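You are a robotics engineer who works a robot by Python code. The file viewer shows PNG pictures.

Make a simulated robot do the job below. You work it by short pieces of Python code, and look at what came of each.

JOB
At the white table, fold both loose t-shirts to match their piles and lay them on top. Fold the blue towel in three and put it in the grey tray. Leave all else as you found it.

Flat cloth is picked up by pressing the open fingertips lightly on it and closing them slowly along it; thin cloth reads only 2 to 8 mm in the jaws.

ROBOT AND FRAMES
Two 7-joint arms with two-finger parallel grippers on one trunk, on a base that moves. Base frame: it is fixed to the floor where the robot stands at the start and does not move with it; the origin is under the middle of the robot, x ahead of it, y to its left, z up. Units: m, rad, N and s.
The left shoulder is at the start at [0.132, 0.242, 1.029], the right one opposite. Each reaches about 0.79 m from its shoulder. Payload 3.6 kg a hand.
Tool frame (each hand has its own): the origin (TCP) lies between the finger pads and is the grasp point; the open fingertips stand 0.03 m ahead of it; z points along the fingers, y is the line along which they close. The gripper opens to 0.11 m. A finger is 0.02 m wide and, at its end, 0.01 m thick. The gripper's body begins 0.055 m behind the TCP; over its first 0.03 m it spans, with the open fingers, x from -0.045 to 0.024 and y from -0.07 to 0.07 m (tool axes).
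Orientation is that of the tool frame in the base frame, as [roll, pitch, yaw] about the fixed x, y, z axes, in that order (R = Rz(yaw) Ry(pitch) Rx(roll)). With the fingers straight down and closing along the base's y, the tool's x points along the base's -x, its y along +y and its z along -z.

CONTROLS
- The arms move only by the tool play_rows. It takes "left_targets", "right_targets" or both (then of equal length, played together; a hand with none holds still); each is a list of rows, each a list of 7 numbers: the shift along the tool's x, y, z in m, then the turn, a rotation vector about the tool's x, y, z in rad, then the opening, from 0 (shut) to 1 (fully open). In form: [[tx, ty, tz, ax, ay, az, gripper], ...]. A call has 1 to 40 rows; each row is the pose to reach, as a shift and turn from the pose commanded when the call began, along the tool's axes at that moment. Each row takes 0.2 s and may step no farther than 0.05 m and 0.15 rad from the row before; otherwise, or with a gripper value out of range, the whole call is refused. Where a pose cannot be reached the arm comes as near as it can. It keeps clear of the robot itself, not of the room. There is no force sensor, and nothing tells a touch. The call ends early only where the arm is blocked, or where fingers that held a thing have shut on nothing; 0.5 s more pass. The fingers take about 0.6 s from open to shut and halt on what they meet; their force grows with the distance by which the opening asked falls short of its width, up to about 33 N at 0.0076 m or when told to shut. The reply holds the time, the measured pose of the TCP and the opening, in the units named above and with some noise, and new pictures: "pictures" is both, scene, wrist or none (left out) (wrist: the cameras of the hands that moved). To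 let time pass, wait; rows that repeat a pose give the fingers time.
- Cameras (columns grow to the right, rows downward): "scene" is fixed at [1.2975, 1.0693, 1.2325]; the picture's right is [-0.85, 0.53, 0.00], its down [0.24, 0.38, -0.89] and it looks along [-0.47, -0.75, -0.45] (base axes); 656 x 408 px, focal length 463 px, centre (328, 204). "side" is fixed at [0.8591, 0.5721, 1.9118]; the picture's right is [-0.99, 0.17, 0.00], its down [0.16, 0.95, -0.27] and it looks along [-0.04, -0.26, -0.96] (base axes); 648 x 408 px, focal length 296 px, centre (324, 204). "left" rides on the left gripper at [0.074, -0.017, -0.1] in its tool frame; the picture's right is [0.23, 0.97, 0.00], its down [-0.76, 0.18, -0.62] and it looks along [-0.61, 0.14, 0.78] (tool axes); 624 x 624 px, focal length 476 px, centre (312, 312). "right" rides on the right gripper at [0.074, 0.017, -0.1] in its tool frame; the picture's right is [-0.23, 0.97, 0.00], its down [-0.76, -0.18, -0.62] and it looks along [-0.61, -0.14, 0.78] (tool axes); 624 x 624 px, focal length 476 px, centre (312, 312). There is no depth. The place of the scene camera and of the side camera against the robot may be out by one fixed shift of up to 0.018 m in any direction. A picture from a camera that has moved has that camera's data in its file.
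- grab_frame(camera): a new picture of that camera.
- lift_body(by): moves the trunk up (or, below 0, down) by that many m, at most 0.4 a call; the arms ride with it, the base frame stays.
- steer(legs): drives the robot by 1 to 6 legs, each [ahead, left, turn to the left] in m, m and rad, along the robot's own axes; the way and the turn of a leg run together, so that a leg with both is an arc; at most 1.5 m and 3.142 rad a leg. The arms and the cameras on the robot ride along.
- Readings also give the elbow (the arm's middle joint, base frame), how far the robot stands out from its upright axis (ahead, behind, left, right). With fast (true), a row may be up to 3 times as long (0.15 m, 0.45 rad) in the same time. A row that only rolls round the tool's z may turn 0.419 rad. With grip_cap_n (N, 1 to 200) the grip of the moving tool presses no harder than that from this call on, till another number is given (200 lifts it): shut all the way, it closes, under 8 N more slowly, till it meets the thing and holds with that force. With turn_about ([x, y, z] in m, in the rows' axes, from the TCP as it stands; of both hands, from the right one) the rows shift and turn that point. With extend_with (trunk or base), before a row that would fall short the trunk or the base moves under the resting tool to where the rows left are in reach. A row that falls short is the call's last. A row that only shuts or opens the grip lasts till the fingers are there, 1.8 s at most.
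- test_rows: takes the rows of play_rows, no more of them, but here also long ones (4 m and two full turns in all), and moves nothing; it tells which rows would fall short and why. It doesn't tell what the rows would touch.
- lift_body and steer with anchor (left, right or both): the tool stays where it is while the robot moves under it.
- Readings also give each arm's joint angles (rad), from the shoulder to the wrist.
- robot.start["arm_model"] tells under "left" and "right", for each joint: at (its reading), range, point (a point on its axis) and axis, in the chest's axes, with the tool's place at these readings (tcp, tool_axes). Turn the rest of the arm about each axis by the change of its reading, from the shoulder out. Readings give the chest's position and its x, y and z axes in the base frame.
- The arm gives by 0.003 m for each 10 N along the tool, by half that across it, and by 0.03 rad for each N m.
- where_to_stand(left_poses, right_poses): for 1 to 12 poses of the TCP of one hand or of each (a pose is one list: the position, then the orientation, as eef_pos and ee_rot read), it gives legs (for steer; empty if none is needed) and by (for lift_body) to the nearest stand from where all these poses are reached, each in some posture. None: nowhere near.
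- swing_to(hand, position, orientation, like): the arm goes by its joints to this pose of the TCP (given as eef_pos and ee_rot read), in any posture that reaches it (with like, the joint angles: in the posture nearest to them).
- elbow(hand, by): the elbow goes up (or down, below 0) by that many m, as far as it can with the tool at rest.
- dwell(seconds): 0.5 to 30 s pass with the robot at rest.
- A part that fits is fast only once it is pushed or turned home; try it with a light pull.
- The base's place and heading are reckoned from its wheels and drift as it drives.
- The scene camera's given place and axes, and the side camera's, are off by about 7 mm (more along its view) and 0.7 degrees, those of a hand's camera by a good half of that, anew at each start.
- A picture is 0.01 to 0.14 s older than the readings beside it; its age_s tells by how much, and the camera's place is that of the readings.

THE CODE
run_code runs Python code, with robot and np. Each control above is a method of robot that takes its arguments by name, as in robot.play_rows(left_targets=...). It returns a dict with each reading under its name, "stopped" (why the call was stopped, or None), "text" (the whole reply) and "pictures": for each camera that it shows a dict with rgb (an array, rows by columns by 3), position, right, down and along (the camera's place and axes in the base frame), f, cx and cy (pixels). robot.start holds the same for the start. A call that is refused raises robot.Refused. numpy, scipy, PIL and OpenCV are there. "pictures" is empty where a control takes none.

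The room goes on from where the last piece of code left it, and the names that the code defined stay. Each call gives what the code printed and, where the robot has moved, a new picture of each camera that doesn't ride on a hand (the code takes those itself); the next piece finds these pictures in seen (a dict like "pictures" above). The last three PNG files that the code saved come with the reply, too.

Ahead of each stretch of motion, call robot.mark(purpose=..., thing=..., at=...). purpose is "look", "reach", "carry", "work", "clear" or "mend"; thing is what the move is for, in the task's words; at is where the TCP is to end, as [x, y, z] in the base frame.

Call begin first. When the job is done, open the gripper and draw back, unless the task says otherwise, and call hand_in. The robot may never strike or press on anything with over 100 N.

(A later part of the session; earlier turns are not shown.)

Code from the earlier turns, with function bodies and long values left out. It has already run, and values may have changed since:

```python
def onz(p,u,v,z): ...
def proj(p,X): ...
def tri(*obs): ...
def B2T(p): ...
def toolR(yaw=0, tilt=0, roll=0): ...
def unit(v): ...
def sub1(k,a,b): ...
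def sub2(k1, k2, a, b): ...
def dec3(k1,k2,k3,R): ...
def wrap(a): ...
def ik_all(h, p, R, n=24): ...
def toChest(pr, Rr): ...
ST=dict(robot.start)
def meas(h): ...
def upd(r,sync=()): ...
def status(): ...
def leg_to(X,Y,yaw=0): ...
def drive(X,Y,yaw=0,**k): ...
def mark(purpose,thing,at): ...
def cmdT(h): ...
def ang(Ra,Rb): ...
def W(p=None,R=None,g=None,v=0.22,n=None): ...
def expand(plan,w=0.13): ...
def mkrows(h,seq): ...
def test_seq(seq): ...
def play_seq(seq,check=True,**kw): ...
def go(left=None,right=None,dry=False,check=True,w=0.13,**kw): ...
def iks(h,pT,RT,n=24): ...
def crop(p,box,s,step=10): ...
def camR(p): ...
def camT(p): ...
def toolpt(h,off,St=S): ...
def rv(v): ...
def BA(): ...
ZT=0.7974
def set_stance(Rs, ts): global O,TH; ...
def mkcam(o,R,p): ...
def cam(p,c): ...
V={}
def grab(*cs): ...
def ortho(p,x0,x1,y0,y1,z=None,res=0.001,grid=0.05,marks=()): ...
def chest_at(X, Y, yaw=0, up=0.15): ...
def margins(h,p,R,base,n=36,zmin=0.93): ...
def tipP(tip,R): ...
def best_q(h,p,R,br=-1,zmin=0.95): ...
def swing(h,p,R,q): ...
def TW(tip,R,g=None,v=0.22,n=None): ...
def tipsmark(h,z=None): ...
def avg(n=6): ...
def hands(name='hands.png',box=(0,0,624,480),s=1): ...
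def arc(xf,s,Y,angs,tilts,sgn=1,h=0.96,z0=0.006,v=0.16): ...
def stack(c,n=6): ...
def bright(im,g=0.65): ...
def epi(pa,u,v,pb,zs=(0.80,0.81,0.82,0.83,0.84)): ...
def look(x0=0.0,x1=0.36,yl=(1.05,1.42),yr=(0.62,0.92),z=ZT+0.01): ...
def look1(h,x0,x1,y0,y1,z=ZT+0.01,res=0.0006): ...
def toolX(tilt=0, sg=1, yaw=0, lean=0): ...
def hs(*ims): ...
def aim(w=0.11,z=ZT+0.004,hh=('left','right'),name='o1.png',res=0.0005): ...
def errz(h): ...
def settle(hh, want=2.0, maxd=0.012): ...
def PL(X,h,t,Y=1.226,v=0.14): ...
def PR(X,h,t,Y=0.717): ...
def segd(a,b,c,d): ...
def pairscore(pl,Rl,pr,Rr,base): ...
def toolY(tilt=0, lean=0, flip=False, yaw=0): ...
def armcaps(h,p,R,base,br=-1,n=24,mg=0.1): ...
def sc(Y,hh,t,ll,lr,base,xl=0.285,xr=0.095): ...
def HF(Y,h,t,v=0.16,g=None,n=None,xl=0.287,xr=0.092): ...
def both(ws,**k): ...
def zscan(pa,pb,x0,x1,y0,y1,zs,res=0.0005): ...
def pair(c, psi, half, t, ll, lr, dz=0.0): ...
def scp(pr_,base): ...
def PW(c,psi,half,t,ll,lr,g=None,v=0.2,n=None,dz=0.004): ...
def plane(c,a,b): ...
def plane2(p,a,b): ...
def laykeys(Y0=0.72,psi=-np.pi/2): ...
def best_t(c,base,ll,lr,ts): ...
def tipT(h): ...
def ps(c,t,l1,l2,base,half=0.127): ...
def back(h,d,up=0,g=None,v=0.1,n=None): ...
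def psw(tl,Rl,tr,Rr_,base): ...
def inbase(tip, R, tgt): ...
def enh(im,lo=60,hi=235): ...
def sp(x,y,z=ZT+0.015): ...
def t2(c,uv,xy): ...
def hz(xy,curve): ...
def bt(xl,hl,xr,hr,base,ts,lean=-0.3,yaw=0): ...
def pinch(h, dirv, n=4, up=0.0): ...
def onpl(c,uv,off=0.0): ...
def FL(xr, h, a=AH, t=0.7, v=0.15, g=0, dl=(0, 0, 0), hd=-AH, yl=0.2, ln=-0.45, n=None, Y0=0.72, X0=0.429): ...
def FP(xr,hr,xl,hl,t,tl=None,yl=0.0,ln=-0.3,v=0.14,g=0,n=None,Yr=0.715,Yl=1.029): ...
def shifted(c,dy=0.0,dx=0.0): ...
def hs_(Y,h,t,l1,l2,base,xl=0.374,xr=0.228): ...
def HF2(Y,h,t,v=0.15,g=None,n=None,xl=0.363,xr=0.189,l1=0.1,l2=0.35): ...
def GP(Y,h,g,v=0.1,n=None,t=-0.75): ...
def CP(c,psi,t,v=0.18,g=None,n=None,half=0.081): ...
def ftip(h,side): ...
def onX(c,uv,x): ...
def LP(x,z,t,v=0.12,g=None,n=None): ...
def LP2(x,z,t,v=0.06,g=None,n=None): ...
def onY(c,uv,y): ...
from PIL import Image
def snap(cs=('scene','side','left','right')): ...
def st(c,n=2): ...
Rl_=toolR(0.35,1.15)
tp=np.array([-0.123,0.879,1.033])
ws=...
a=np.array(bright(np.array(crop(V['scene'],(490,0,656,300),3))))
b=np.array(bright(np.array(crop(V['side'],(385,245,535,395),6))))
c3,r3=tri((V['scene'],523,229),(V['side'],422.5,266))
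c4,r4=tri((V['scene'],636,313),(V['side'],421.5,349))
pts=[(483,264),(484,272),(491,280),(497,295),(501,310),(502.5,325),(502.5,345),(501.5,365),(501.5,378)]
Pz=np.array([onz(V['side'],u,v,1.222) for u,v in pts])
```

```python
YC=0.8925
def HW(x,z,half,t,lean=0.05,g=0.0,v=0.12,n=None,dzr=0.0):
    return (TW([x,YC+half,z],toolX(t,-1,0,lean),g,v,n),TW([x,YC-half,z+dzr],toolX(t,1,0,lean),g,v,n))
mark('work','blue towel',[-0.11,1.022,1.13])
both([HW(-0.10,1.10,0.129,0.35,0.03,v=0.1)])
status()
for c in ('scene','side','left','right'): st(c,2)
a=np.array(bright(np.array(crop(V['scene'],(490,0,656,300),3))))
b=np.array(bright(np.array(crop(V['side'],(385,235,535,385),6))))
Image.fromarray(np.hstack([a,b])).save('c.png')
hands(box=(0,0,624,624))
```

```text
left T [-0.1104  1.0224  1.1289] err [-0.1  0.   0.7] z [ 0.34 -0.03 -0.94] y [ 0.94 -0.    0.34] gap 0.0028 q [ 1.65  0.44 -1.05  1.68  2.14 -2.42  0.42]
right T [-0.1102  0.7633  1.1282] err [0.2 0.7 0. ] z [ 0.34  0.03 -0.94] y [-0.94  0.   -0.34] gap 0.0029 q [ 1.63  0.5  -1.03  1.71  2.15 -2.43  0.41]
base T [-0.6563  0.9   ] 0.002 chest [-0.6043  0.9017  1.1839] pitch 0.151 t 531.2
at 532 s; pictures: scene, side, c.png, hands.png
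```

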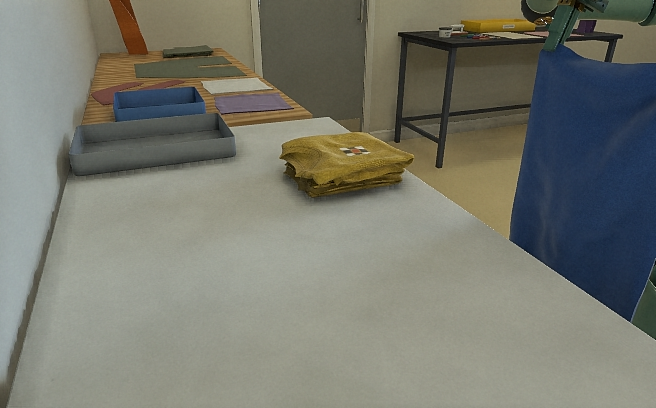

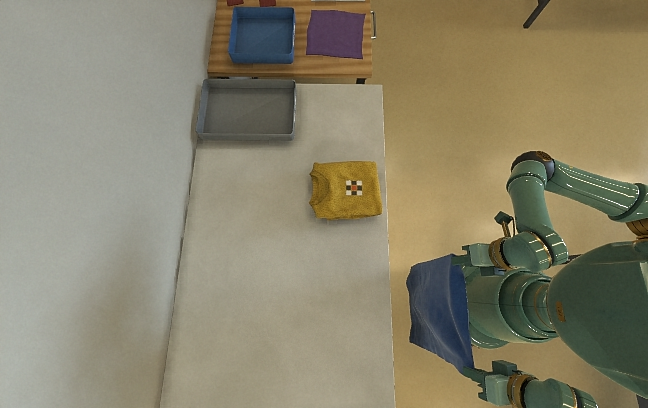

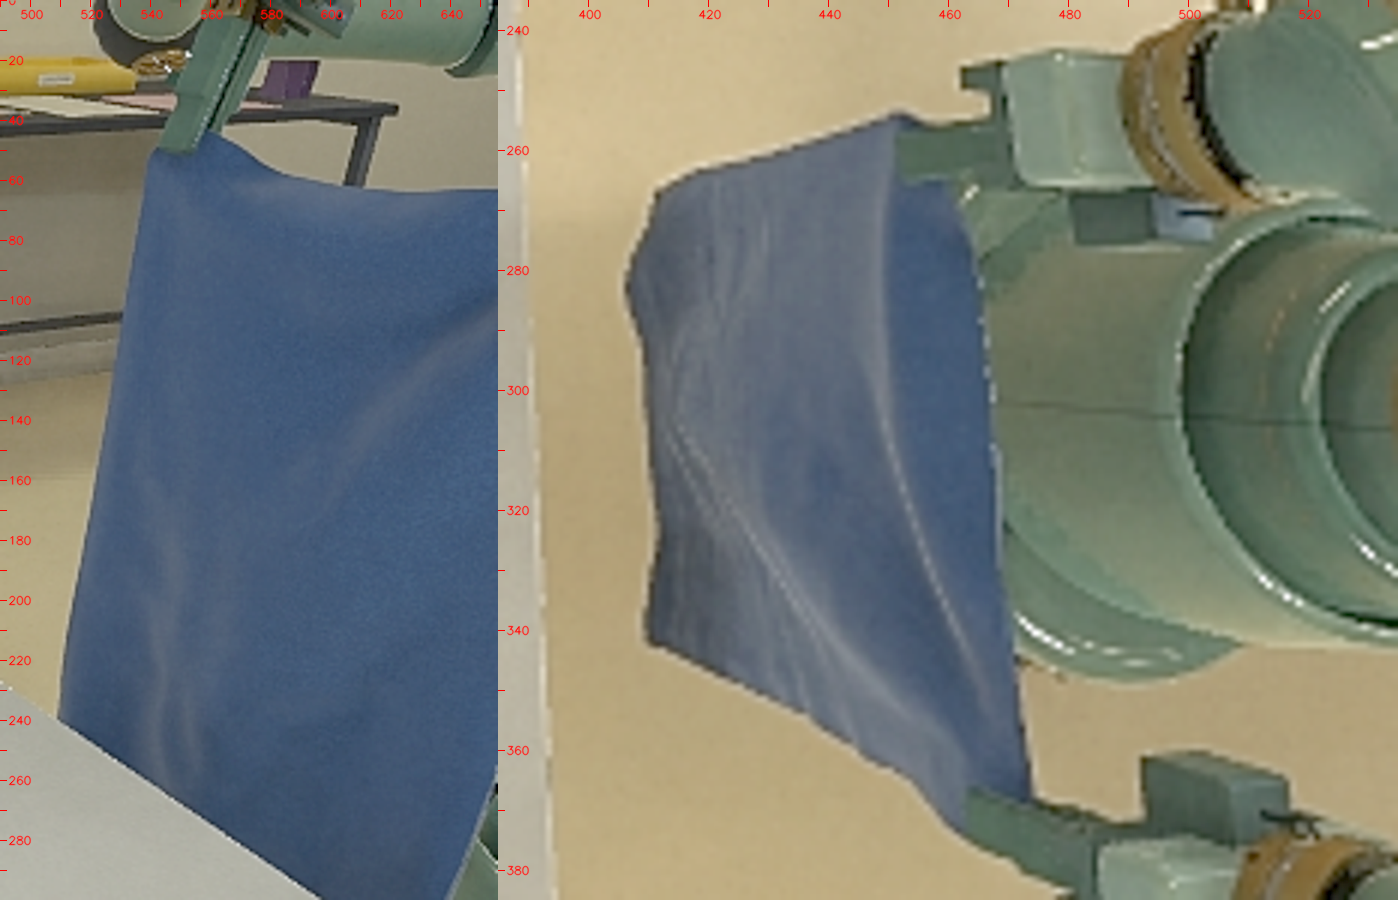

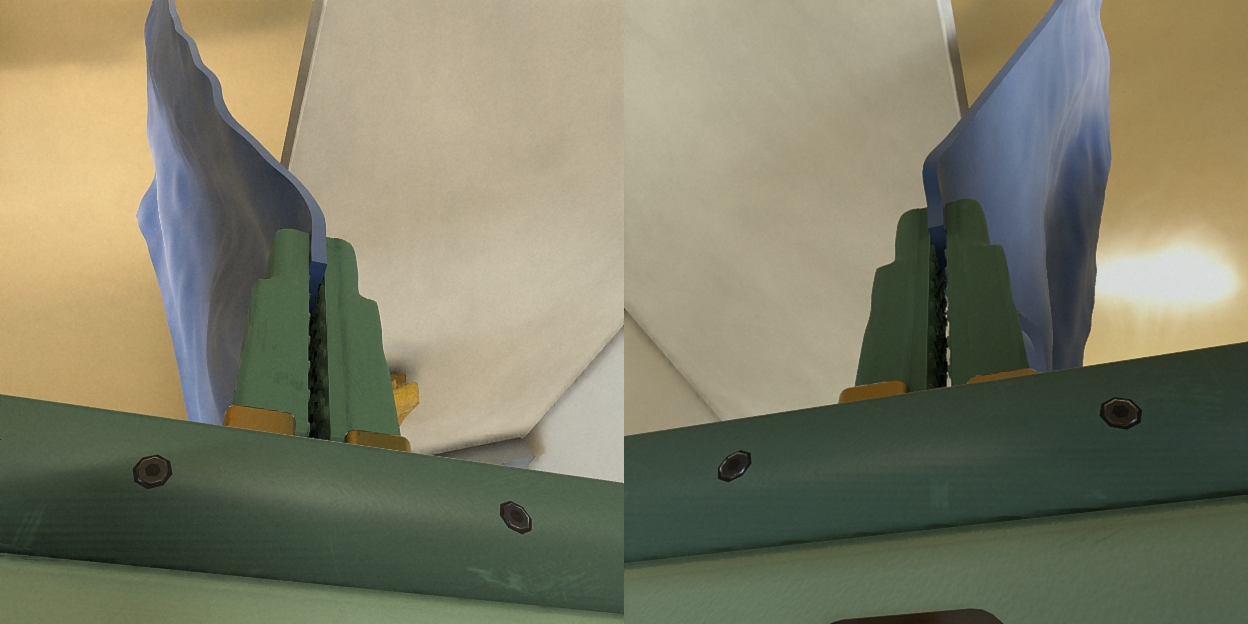

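```python
def sc_(x,z,half,t,lean,Xb):
    return psw(np.array([x,YC+half,z]),toolX(t,-1,0,lean),np.array([x,YC-half,z]),toolX(t,1,0,lean),(Xb,0.8925,0.0,0.15))[0]
poses=[(0.385,0.96,0.132,0.55,0.03),(0.19,0.815,0.132,0.75,0.03),(-0.03,0.83,0.132,0.55,0.05),(0.0,0.795,0.132,0.55,0.05),(0.0,0.795,0.132,0.7,0.05),(0.15,0.95,0.132,0.2,0.03),(0.30,0.835,0.132,0.05,0.03),(0.30,0.835,0.132,-0.2,0.03)]
for Xb in (-0.42,-0.39,-0.36,-0.33,-0.30,-0.27,-0.24):
    print(Xb,[round(float(sc_(*p,Xb)),3) for p in poses])
```

```text
-0.42 [-1.0, 0.167, 0.03, 0.063, 0.059, 0.167, -1.0, -1.0]
-0.39 [0.054, 0.152, -1.0, 0.047, 0.044, 0.163, -1.0, -1.0]
-0.36 [0.124, 0.129, -1.0, 0.032, 0.031, 0.136, -1.0, -1.0]
-0.33 [0.146, 0.108, -1.0, -1.0, 0.008, 0.11, 0.121, -1.0]
-0.3 [0.163, 0.089, -1.0, -1.0, -1.0, 0.086, 0.144, 0.074]
-0.27 [0.167, 0.07, -1.0, -1.0, -1.0, 0.063, 0.161, 0.125]
-0.24 [0.167, 0.054, -1.0, -1.0, -1.0, 0.041, 0.167, 0.145]
at 532 s; pictures: none, as the robot has not moved
```

```python
mark('work','blue towel',[0.35,1.025,0.99])
drive(-0.385,0.90,0.002)
status()
ws=[HW(0.27,1.04,0.131,0.5,0.03,v=0.1),HW(0.345,0.975,0.132,0.55,0.03,v=0.08)]
both(ws)
status()
for c in ('scene','side'): st(c,3)
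Image.fromarray(np.array(bright(ortho(V['side'],-0.1,0.5,0.65,1.15,z=ZT+0.003,res=0.0007)))).save('o.png')
```

```text
left T [0.1579 1.0261 1.129 ] err [0. 0. 0.] z [ 0.34 -0.03 -0.94] y [ 0.94 -0.    0.34] gap 0.0028 q [ 1.64  0.44 -1.05  1.68  2.14 -2.41  0.42]
right T [0.1579 0.7669 1.1285] err [0. 0. 0.] z [ 0.34  0.03 -0.94] y [-0.94  0.   -0.34] gap 0.0029 q [ 1.63  0.5  -1.03  1.71  2.15 -2.43  0.41]
base T [-0.393   0.9049] 0.003 chest [-0.336   0.9052  1.1838] pitch 0.151 t 536.5
left T [0.3299 1.0259 1.0001] err [ 0.7  0.4 -0.5] z [ 0.52 -0.03 -0.85] y [0.85 0.   0.52] gap 0.0028 q [ 1.41  0.15 -0.92  0.95  1.16 -1.64 -0.49]
right T [0.3293 0.7598 1.0009] err [-0.   0.2  0.3] z [ 0.52  0.03 -0.85] y [-0.85 -0.   -0.52] gap 0.0029 q [ 1.37  0.21 -0.85  1.02  1.16 -1.67 -0.52]
base T [-0.3931  0.9048] 0.003 chest [-0.3356  0.9051  1.1834] pitch 0.152 t 540.4
at 542 s; pictures: scene, side, o.png
```

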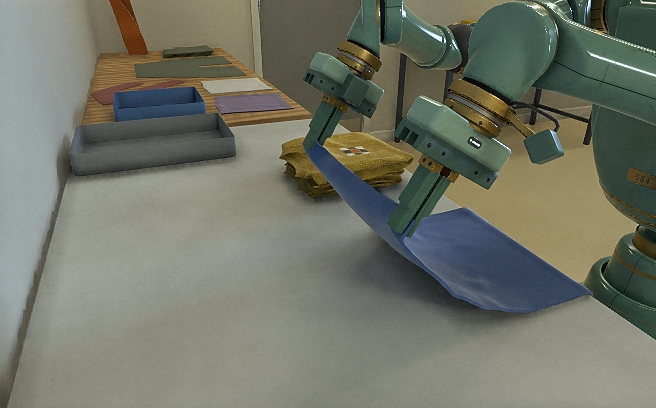

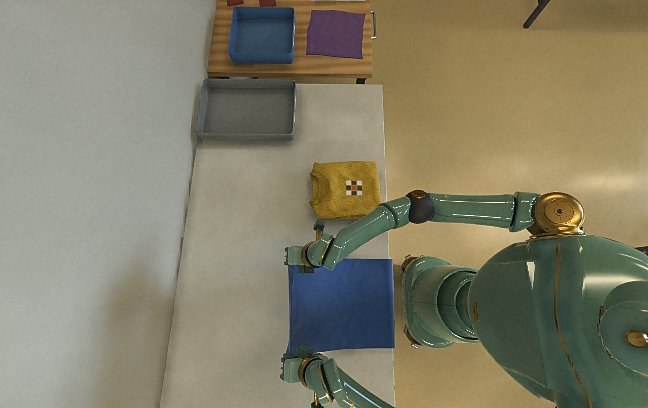

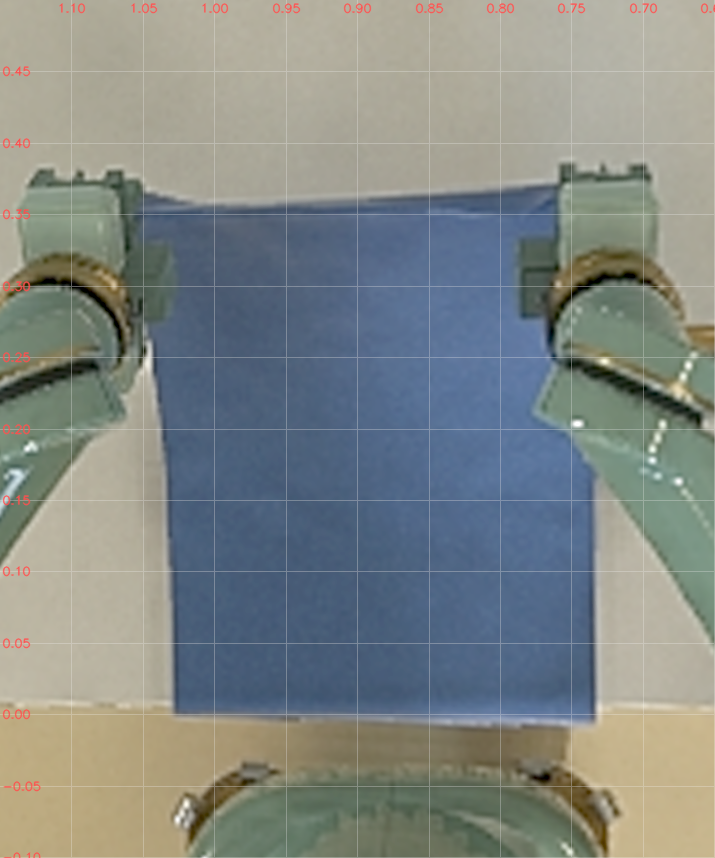

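```python
Image.fromarray(np.array(bright(np.array(crop(V['scene'],(380,190,610,325),6))))).save('c.png')
hands(box=(0,0,624,624))
print(proj(V['scene'],tipT('left')),proj(V['scene'],tipT('right')))
```

```text
[397.3135 229.7536] [311.456  151.9114]
at 542 s; pictures: c.png, hands.png
```

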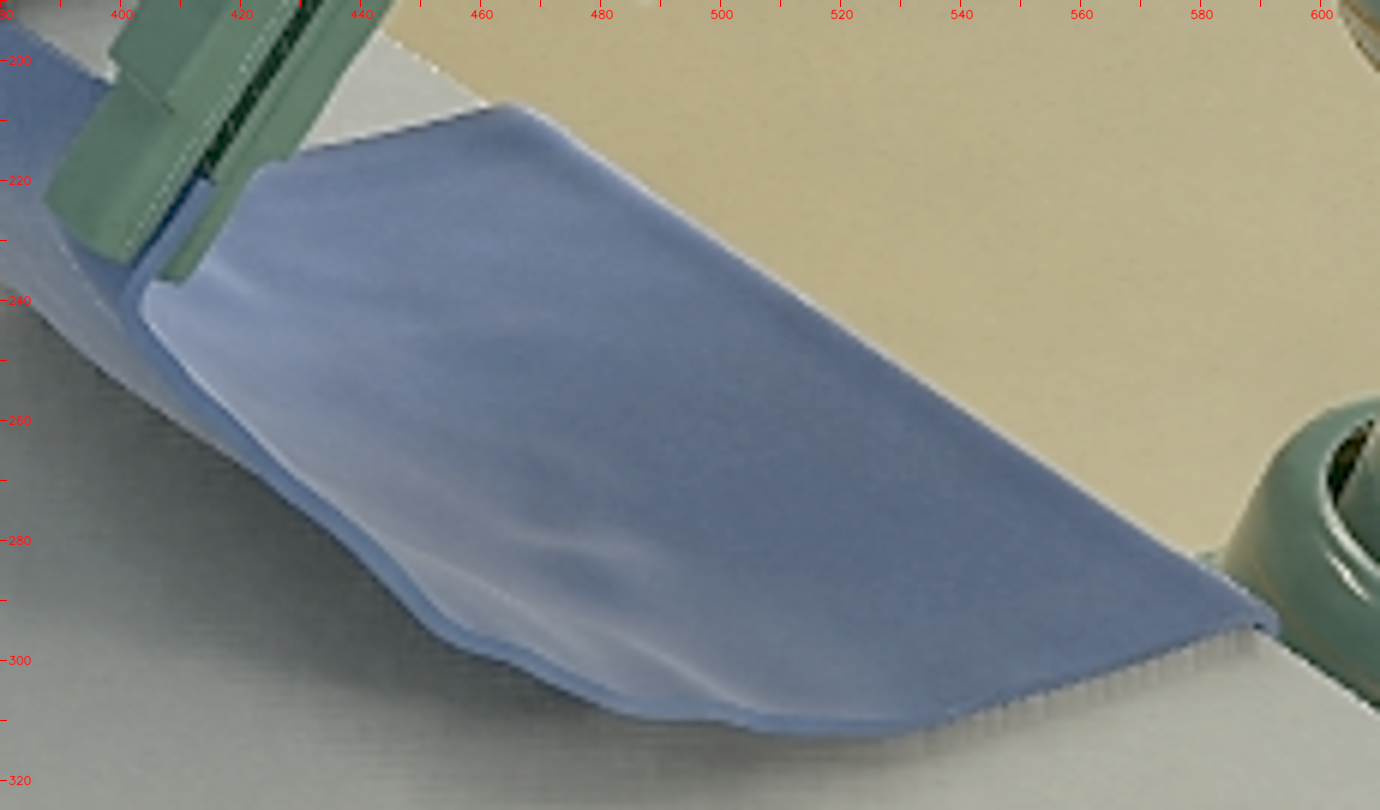

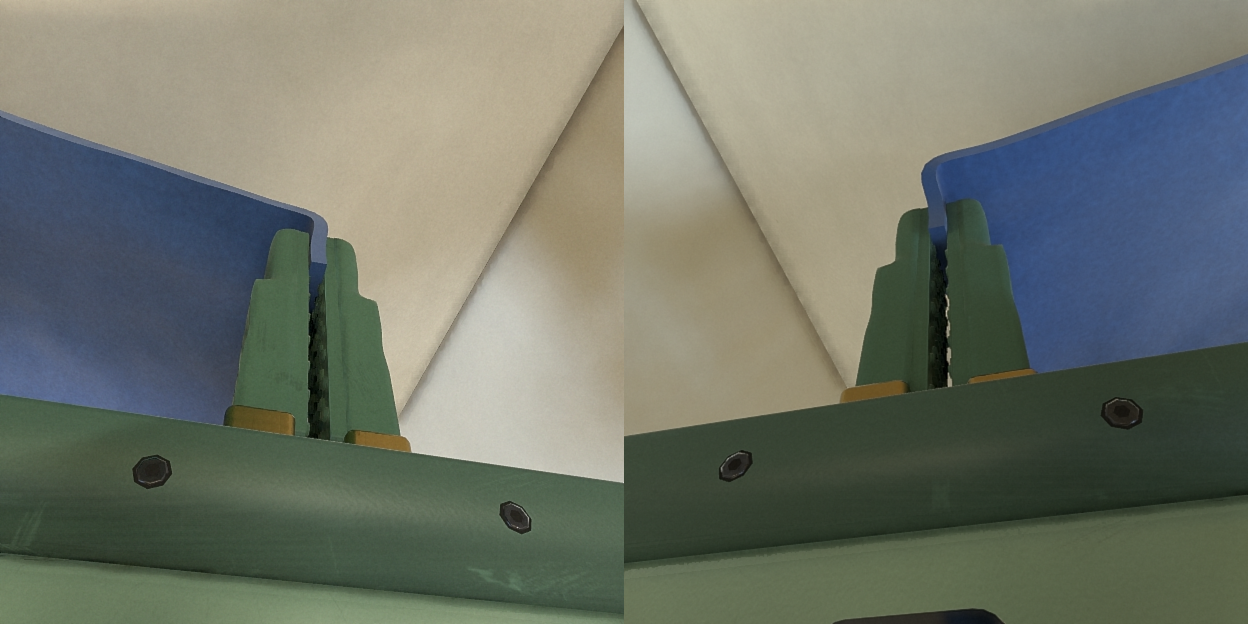

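```python
uv=[(414,220),(405,232),(401.5,240),(408,251),(420,263),(437,277),(454,295),(470,302),(486,309),(510,311.5),(532,311),(560,302.5),(587,294.5)]
for Yl in (1.028,1.036):
    Pp=np.array([onY('scene' if False else V['scene'],p,Yl) for p in uv]); 
    print(Yl,np.round(Pp[[0,2,6,10,12]],3).tolist(), np.linalg.norm(np.diff(Pp,axis=0),axis=1).sum())
print(np.round(onz(V['scene'],587,294.5,ZT+0.002),3),np.round(onz(V['scene'],532,311,ZT+0.002),3),np.round(onz(V['scene'],463,207.5,ZT+0.004),3))
```

```text
Traceback (most recent call last):
  File "code224", line 3, in <module>
    Pp=np.array([onY('scene' if False else V['scene'],p,Yl) for p in uv]);
                 ~~~^^^^^^^^^^^^^^^^^^^^^^^^^^^^^^^^^^^^^^^
  File "code181", line 1, in onY
    def onY(c,uv,y): o,d=ray(V[c],*uv);return (o+d*(y-o[1])/d[1]).round(4)
                             ~^^^
TypeError: unhashable type: 'dict'
at 542 s; pictures: none, as the robot has not moved
```

```python
for Yl in (1.028,1.036):
    Pp=np.array([onY('scene',p,Yl) for p in uv]); 
    print(Yl,np.round(Pp[[0,2,6,10,12]],3).tolist(), np.linalg.norm(np.diff(Pp,axis=0),axis=1).sum())
print(np.round(onz(V['scene'],587,294.5,ZT+0.002),3),np.round(onz(V['scene'],532,311,ZT+0.002),3),np.round(onz(V['scene'],463,207.5,ZT+0.004),3))
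```

```text
1.028 [[0.327, 1.028, 0.985], [0.341, 1.028, 0.963], [0.258, 1.028, 0.866], [0.116, 1.028, 0.798], [0.011, 1.028, 0.797]] 0.418305680451116
1.036 [[0.333, 1.036, 0.99], [0.346, 1.036, 0.969], [0.265, 1.036, 0.874], [0.126, 1.036, 0.807], [0.023, 1.036, 0.806]] 0.40923619531043864
[0.014 1.03  0.799] [0.118 1.029 0.799] [0.009 0.728 0.801]
at 542 s; pictures: none, as the robot has not moved
```

```python
both([HW(0.378,0.985,0.132,0.65,0.03,v=0.05)])
status()
for c in ('scene','side'): st(c,3)
Image.fromarray(np.array(bright(ortho(V['side'],-0.1,0.5,0.65,1.15,z=ZT+0.003,res=0.0007)))).save('o.png')
Image.fromarray(np.array(bright(np.array(crop(V['scene'],(440,190,620,325),6))))).save('c.png')
```

```text
left T [0.3592 1.026  1.0089] err [-0.6  0.7  0. ] z [ 0.6  -0.03 -0.8 ] y [0.8 0.  0.6] gap 0.0028 q [ 1.45  0.11 -0.93  0.82  1.05 -1.45 -0.6 ]
right T [0.3604 0.7589 1.0082] err [ 0.4 -0.8 -0.7] z [ 0.6   0.03 -0.8 ] y [-0.8 -0.  -0.6] gap 0.0029 q [ 1.42  0.17 -0.87  0.88  1.05 -1.48 -0.64]
base T [-0.3931  0.9048] 0.003 chest [-0.3355  0.9051  1.1834] pitch 0.152 t 544.0
at 544 s; pictures: scene, side, o.png, c.png
```

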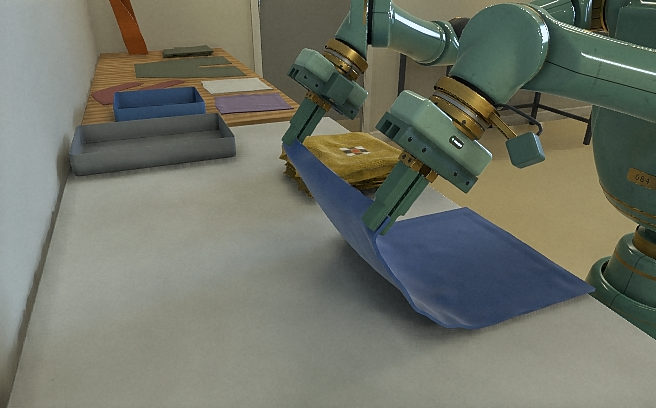

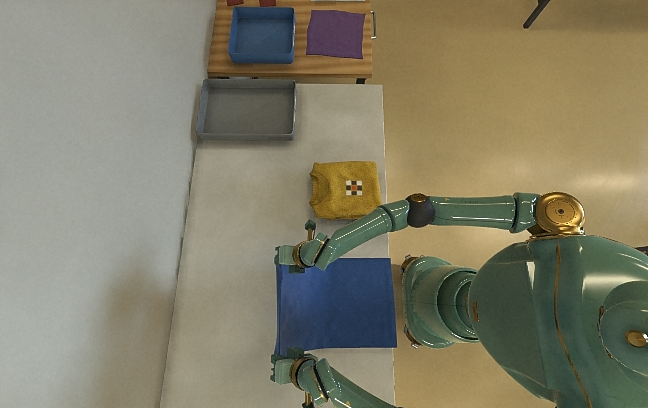

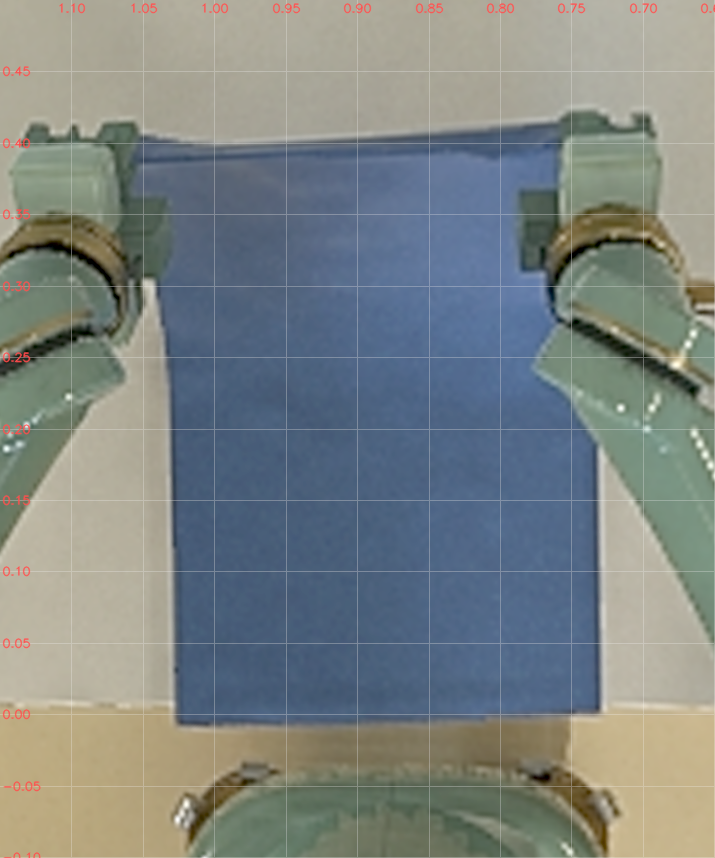

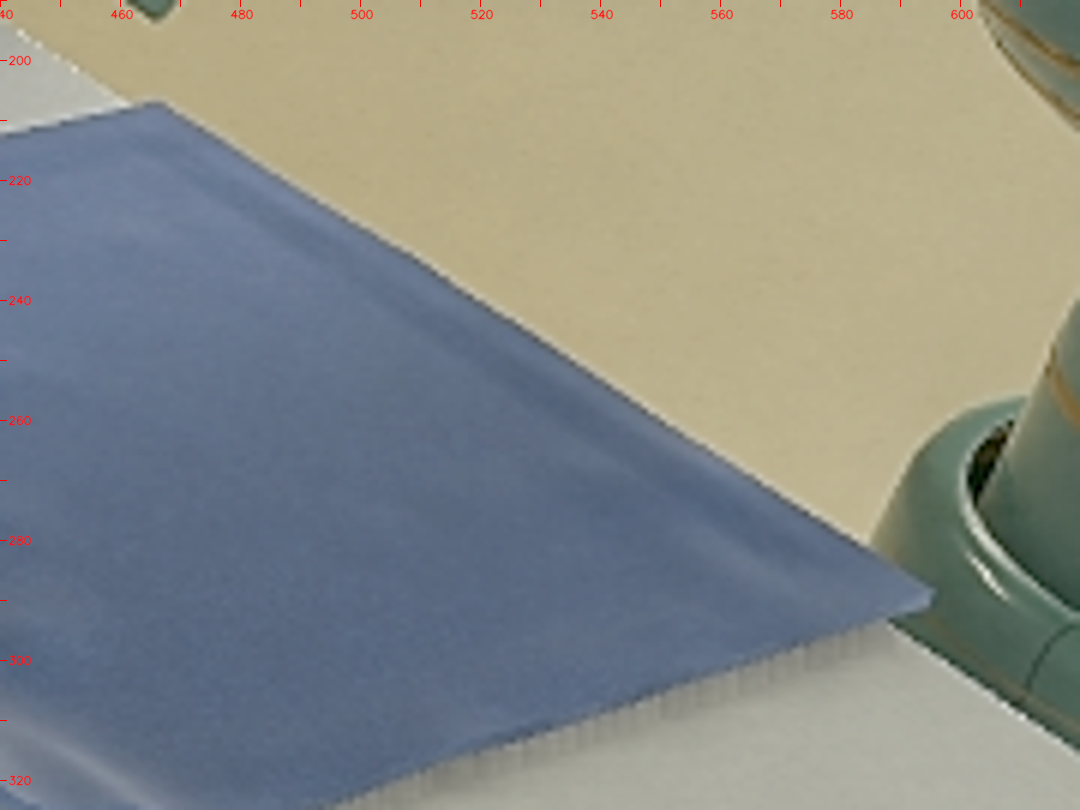

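```python
Image.fromarray(np.array(bright(np.array(crop(V['scene'],(355,200,505,340),7))))).save('c.png')
def HW2(xl,xr,z,half,t,lean=0.03,g=0.0,v=0.1,n=None,yc=None):
    yc=YC if yc is None else yc
    return (TW([xl,yc+half,z],toolX(t,-1,0,lean),g,v,n),TW([xr,yc-half,z],toolX(t,1,0,lean),g,v,n))
ws=[HW2(0.345,0.347,ZT+0.148,0.133,0.6),HW2(0.30,0.303,ZT+0.118,0.133,0.65),HW2(0.25,0.254,ZT+0.078,0.134,0.72),HW2(0.215,0.219,ZT+0.04,0.134,0.78,v=0.07)]
both(ws,dry=True)
```

```text
14 rows; every row is in reach
at 544 s; pictures: scene, side, c.png
```

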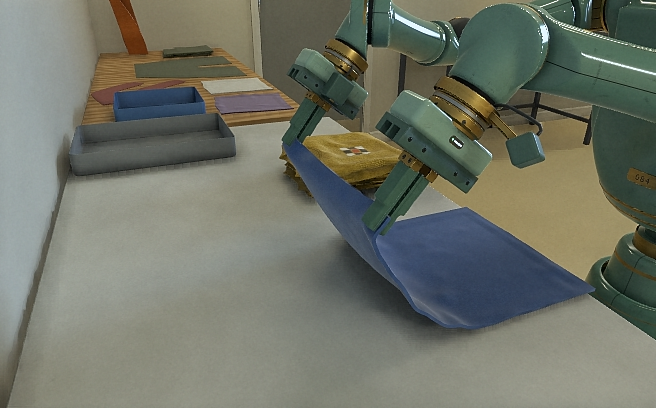

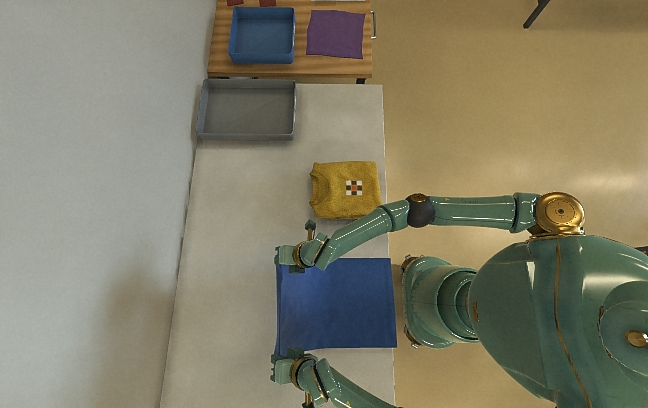

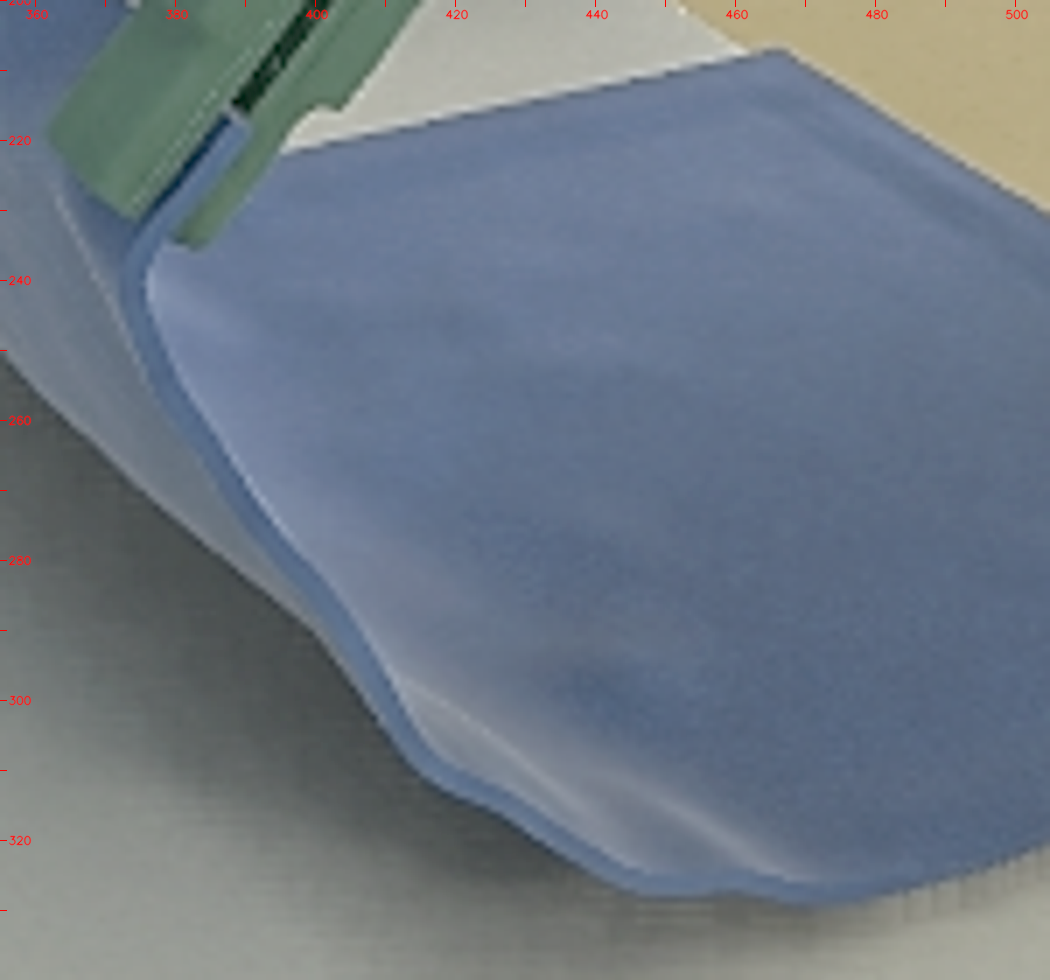

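```python
uv=[(389,216),(378,230),(374,238),(376,250),(387,267),(402,287),(415,309),(428,317),(447,326.5),(472,328),(503,321),(587,292.5),(595,290)]
Pp=np.array([onY('scene',p,1.028) for p in uv]); print(np.round(Pp[[0,2,6,9,10,12]],3).tolist(), np.linalg.norm(np.diff(Pp,axis=0),axis=1).sum())
mark('work','blue towel',[0.18,1.026,0.835])
both(ws)
status()
for c in ('scene','side'): st(c,3)
Image.fromarray(np.array(bright(ortho(V['side'],-0.1,0.5,0.65,1.15,z=ZT+0.008,res=0.0007)))).save('o.png')
Image.fromarray(np.array(bright(np.array(crop(V['scene'],(300,170,620,380),4,20))))).save('c.png')
hands(box=(0,0,624,480))
```

```text
[[0.359, 1.028, 0.996], [0.375, 1.028, 0.973], [0.314, 1.028, 0.861], [0.22, 1.028, 0.802], [0.167, 1.028, 0.797], [-0.004, 1.028, 0.801]] 0.4935463028996688
left T [0.1935 1.0277 0.8584] err [-0.4  0.3 -0.3] z [ 0.7  -0.03 -0.71] y [0.71 0.   0.7 ] gap 0.0028 q [ 0.88  0.46 -1.06  1.72  0.64 -1.5  -0.08]
right T [0.1978 0.7579 0.8581] err [-0.1  0.3 -0.6] z [ 0.7   0.03 -0.71] y [-0.71  0.   -0.7 ] gap 0.0029 q [ 0.83  0.51 -0.97  1.74  0.64 -1.46 -0.17]
base T [-0.3931  0.9048] 0.003 chest [-0.3356  0.9052  1.1834] pitch 0.152 t 547.8
at 548 s; pictures: scene, side, o.png, c.png, hands.png
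```

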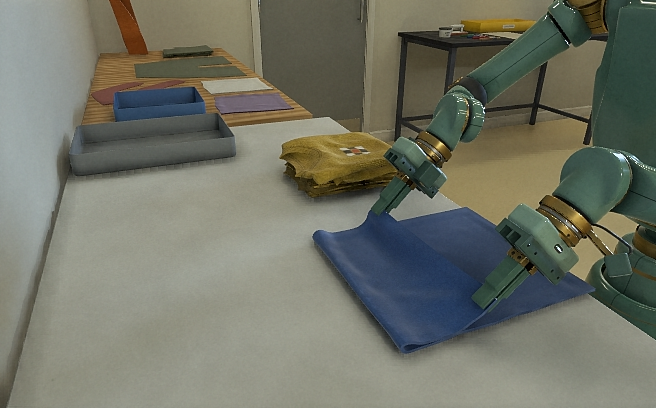

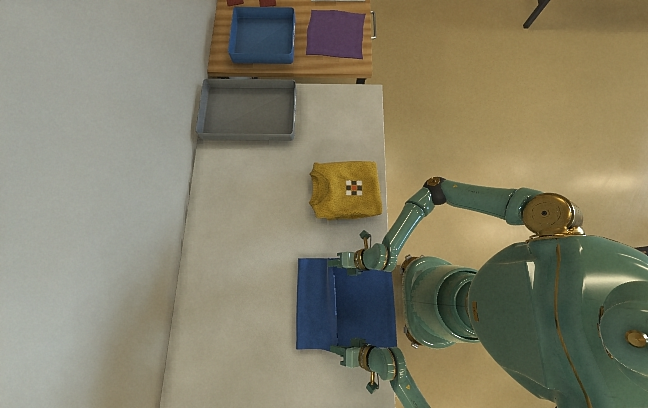

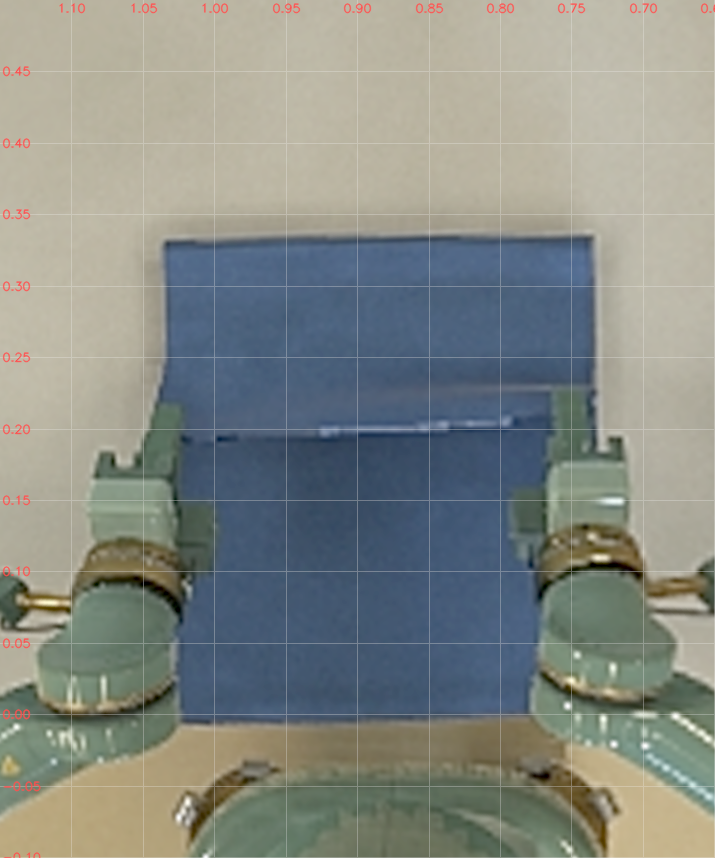

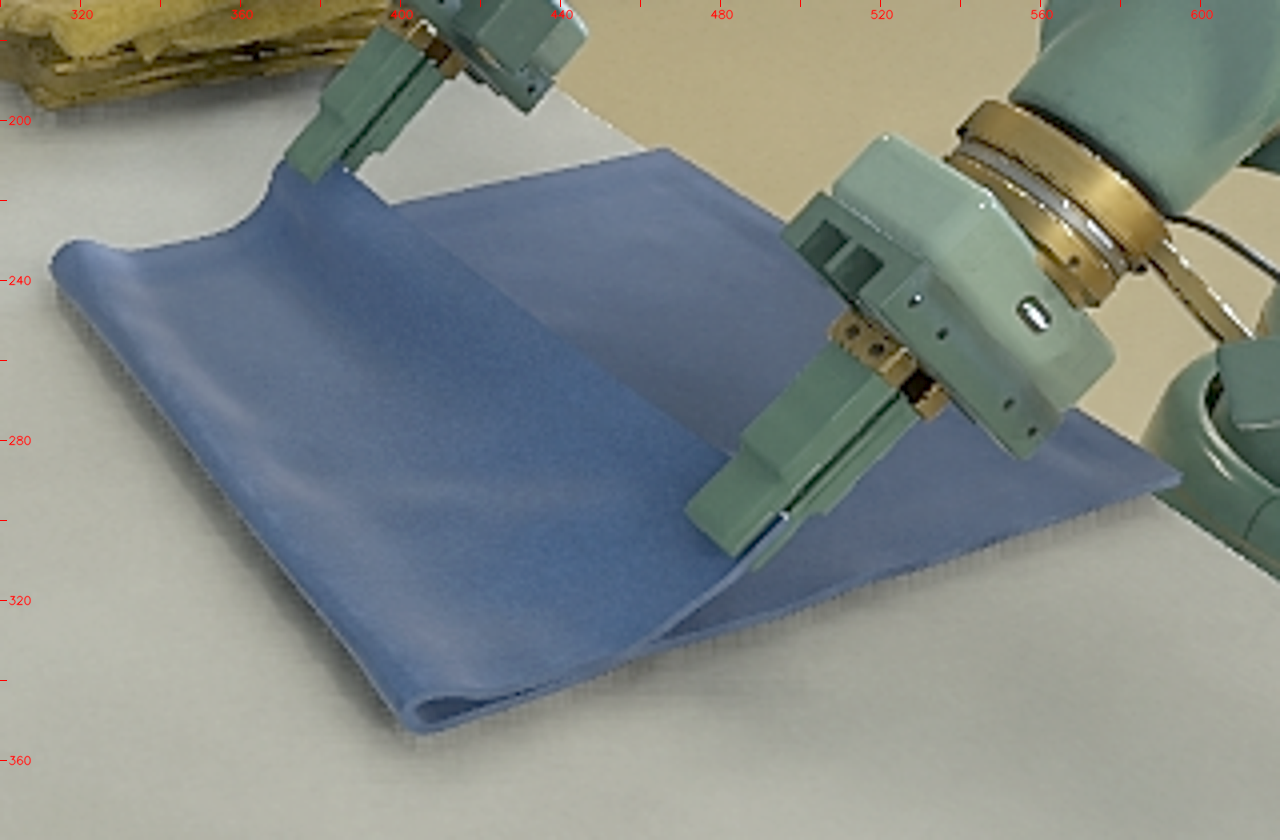

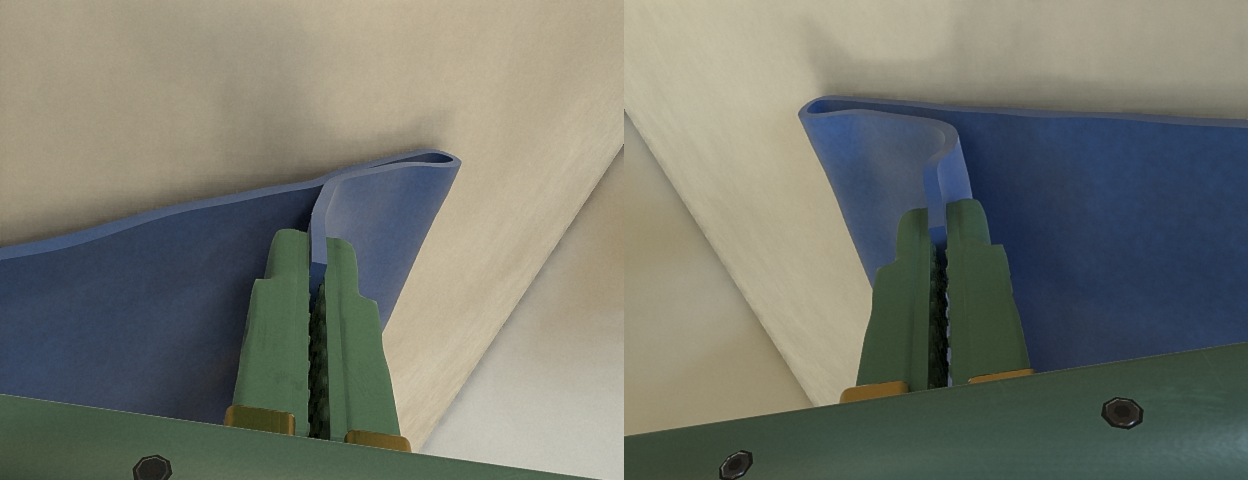

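```python
t=0.8; Rl=toolX(t,-1,0,0.03); Rr=toolX(t,1,0,0.03)
upv=np.array([np.cos(t),0,np.sin(t)]); fz=np.array([np.sin(t),0,-np.cos(t)])
pl=np.array([0.200,YC+0.133,ZT+0.016]); pr=np.array([0.197,YC-0.134,ZT+0.0125])
both([(TW(pl,Rl,0.0,0.06),TW(pr,Rr,0.0,0.06))])
mark('clear','blue towel',[0.12,1.025,0.87])
d1=0.0075*upv
ws=[(TW(pl+d1,Rl,0.16,n=2),TW(pr+d1,Rr,0.16,n=2)),
    (TW(pl+d1+[-0.03,0,0.004],Rl,0.2,0.08),TW(pr+d1+[-0.03,0,0.004],Rr,0.2,0.08)),
    (TW([0.09,YC+0.133,ZT+0.06],toolX(0.55,-1,0,0.05),0.3,0.15),TW([0.09,YC-0.134,ZT+0.06],toolX(0.55,1,0,0.05),0.3,0.15))]
both(ws)
status()
for c in ('scene','side'): st(c,3)
Image.fromarray(np.array(bright(ortho(V['side'],-0.1,0.5,0.65,1.15,z=ZT+0.008,res=0.0007)))).save('o.png')
Image.fromarray(np.array(bright(np.array(crop(V['scene'],(300,170,620,380),4,20))))).save('c.png')
hands(box=(0,0,624,480))
```

```text
left T [0.0734 1.0273 0.8829] err [-0.9  0.5 -0. ] z [ 0.52 -0.05 -0.85] y [0.85 0.   0.52] gap 0.0328 q [ 0.75  0.53 -0.96  2.14  1.04 -2.04  0.18]
right T [0.0749 0.7564 0.8826] err [ 0.4 -0.6 -0.3] z [ 0.53  0.05 -0.85] y [-0.85 -0.   -0.53] gap 0.0326 q [ 0.7   0.61 -0.89  2.17  1.04 -1.99  0.11]
base T [-0.3931  0.9048] 0.003 chest [-0.336   0.9052  1.1841] pitch 0.151 t 550.7
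at 551 s; pictures: scene, side, o.png, c.png, hands.png
```

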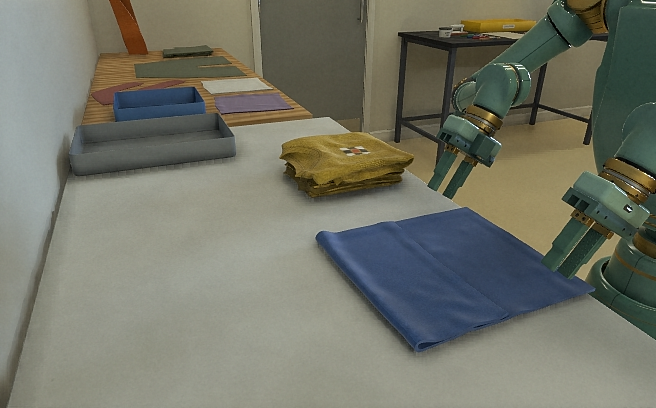

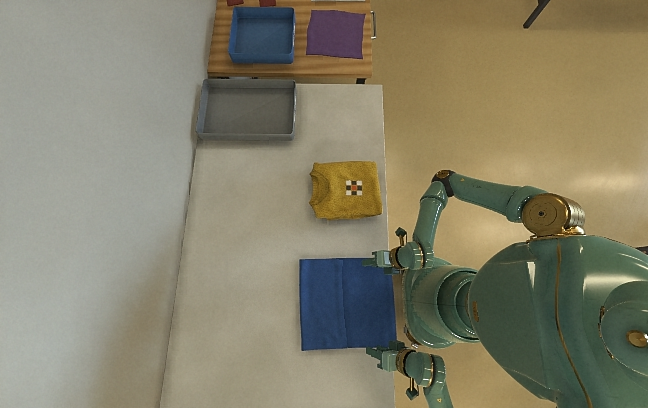

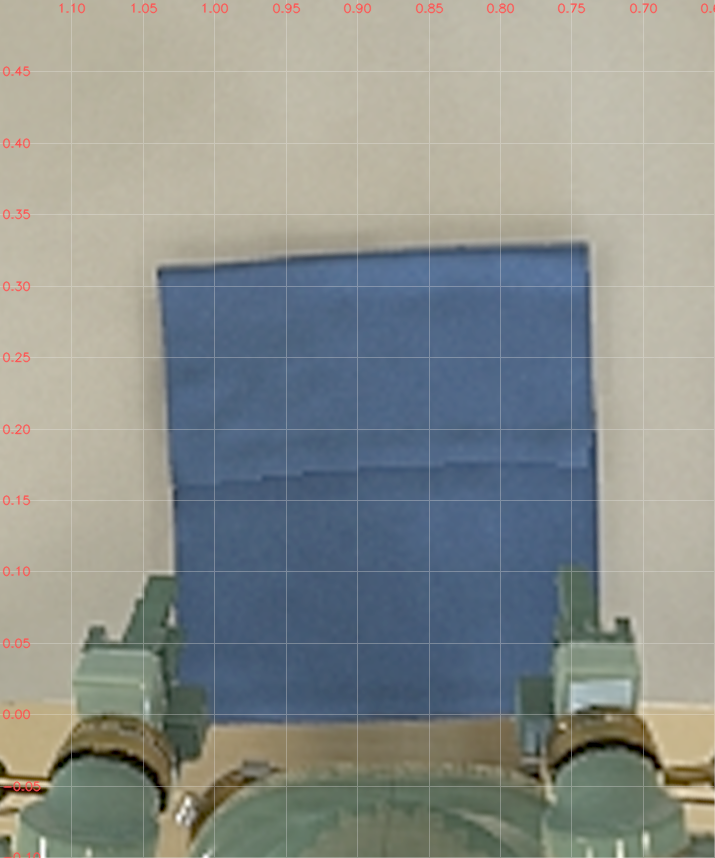

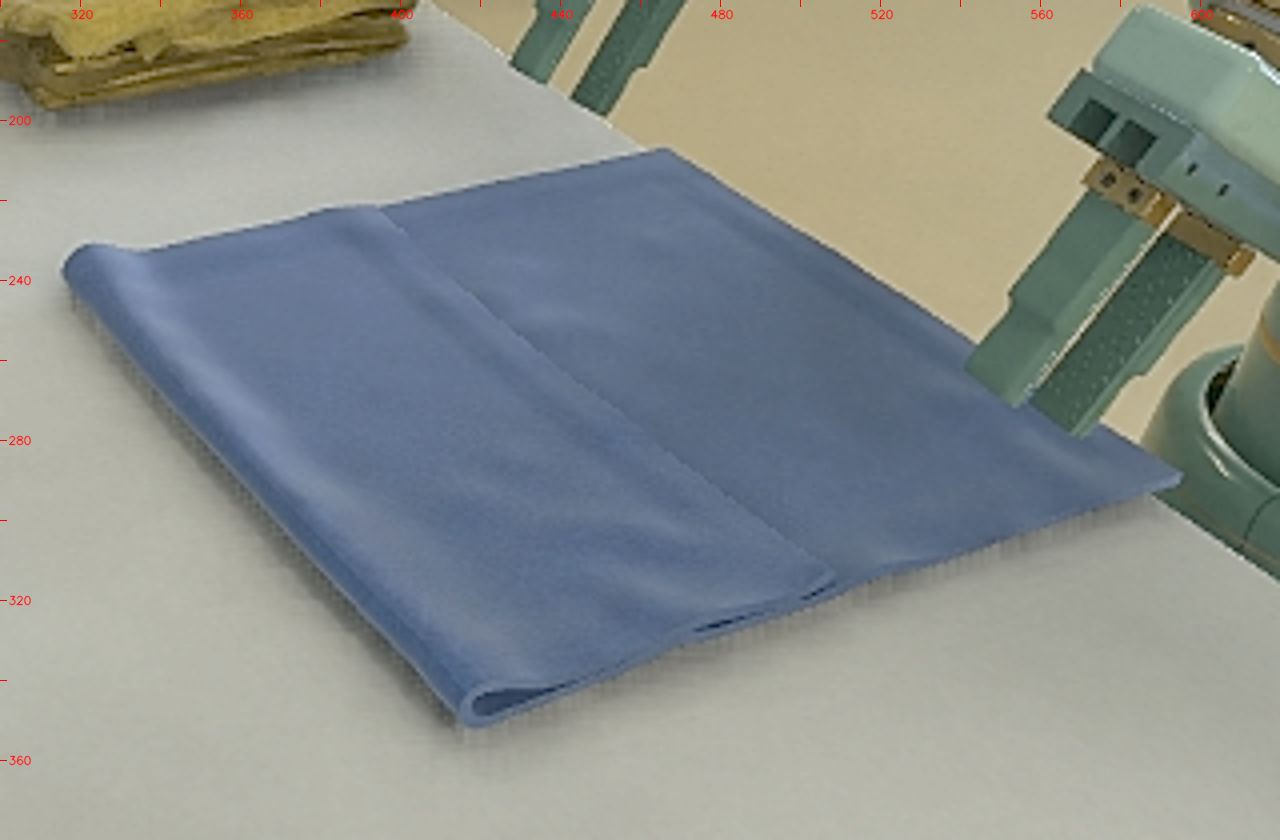

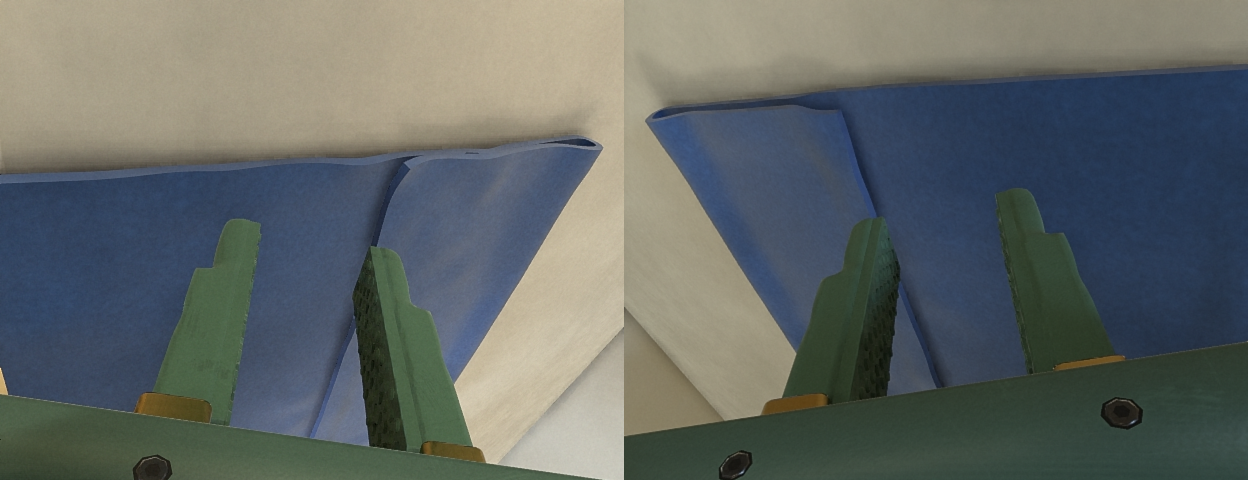

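```python
for c in ('left','right'): st(c,2)
print([np.round(onz(V['left'],u,v,ZT+0.002),3).tolist() for u,v in ((5,178),(150,174),(300,163))])
print([np.round(onz(V['right'],u,v,ZT+0.002),3).tolist() for u,v in ((618,68),(450,78),(300,88))])
t=0.45; Rl=toolX(t,-1,0,0.05); Rr=toolX(t,1,0,0.05)
ws=[(TW([-0.006,1.021,ZT+0.028],Rl,0.32,0.12),TW([-0.004,0.758,ZT+0.028],Rr,0.32,0.12))]
both(ws,dry=True)
```

```text
[[0.013, 1.027, 0.799], [0.057, 1.026, 0.799], [0.119, 1.028, 0.799]]
[[0.024, 0.734, 0.799], [0.07, 0.734, 0.799], [0.13, 0.735, 0.799]]
5 rows; every row is in reach
at 551 s; pictures: scene, side
```

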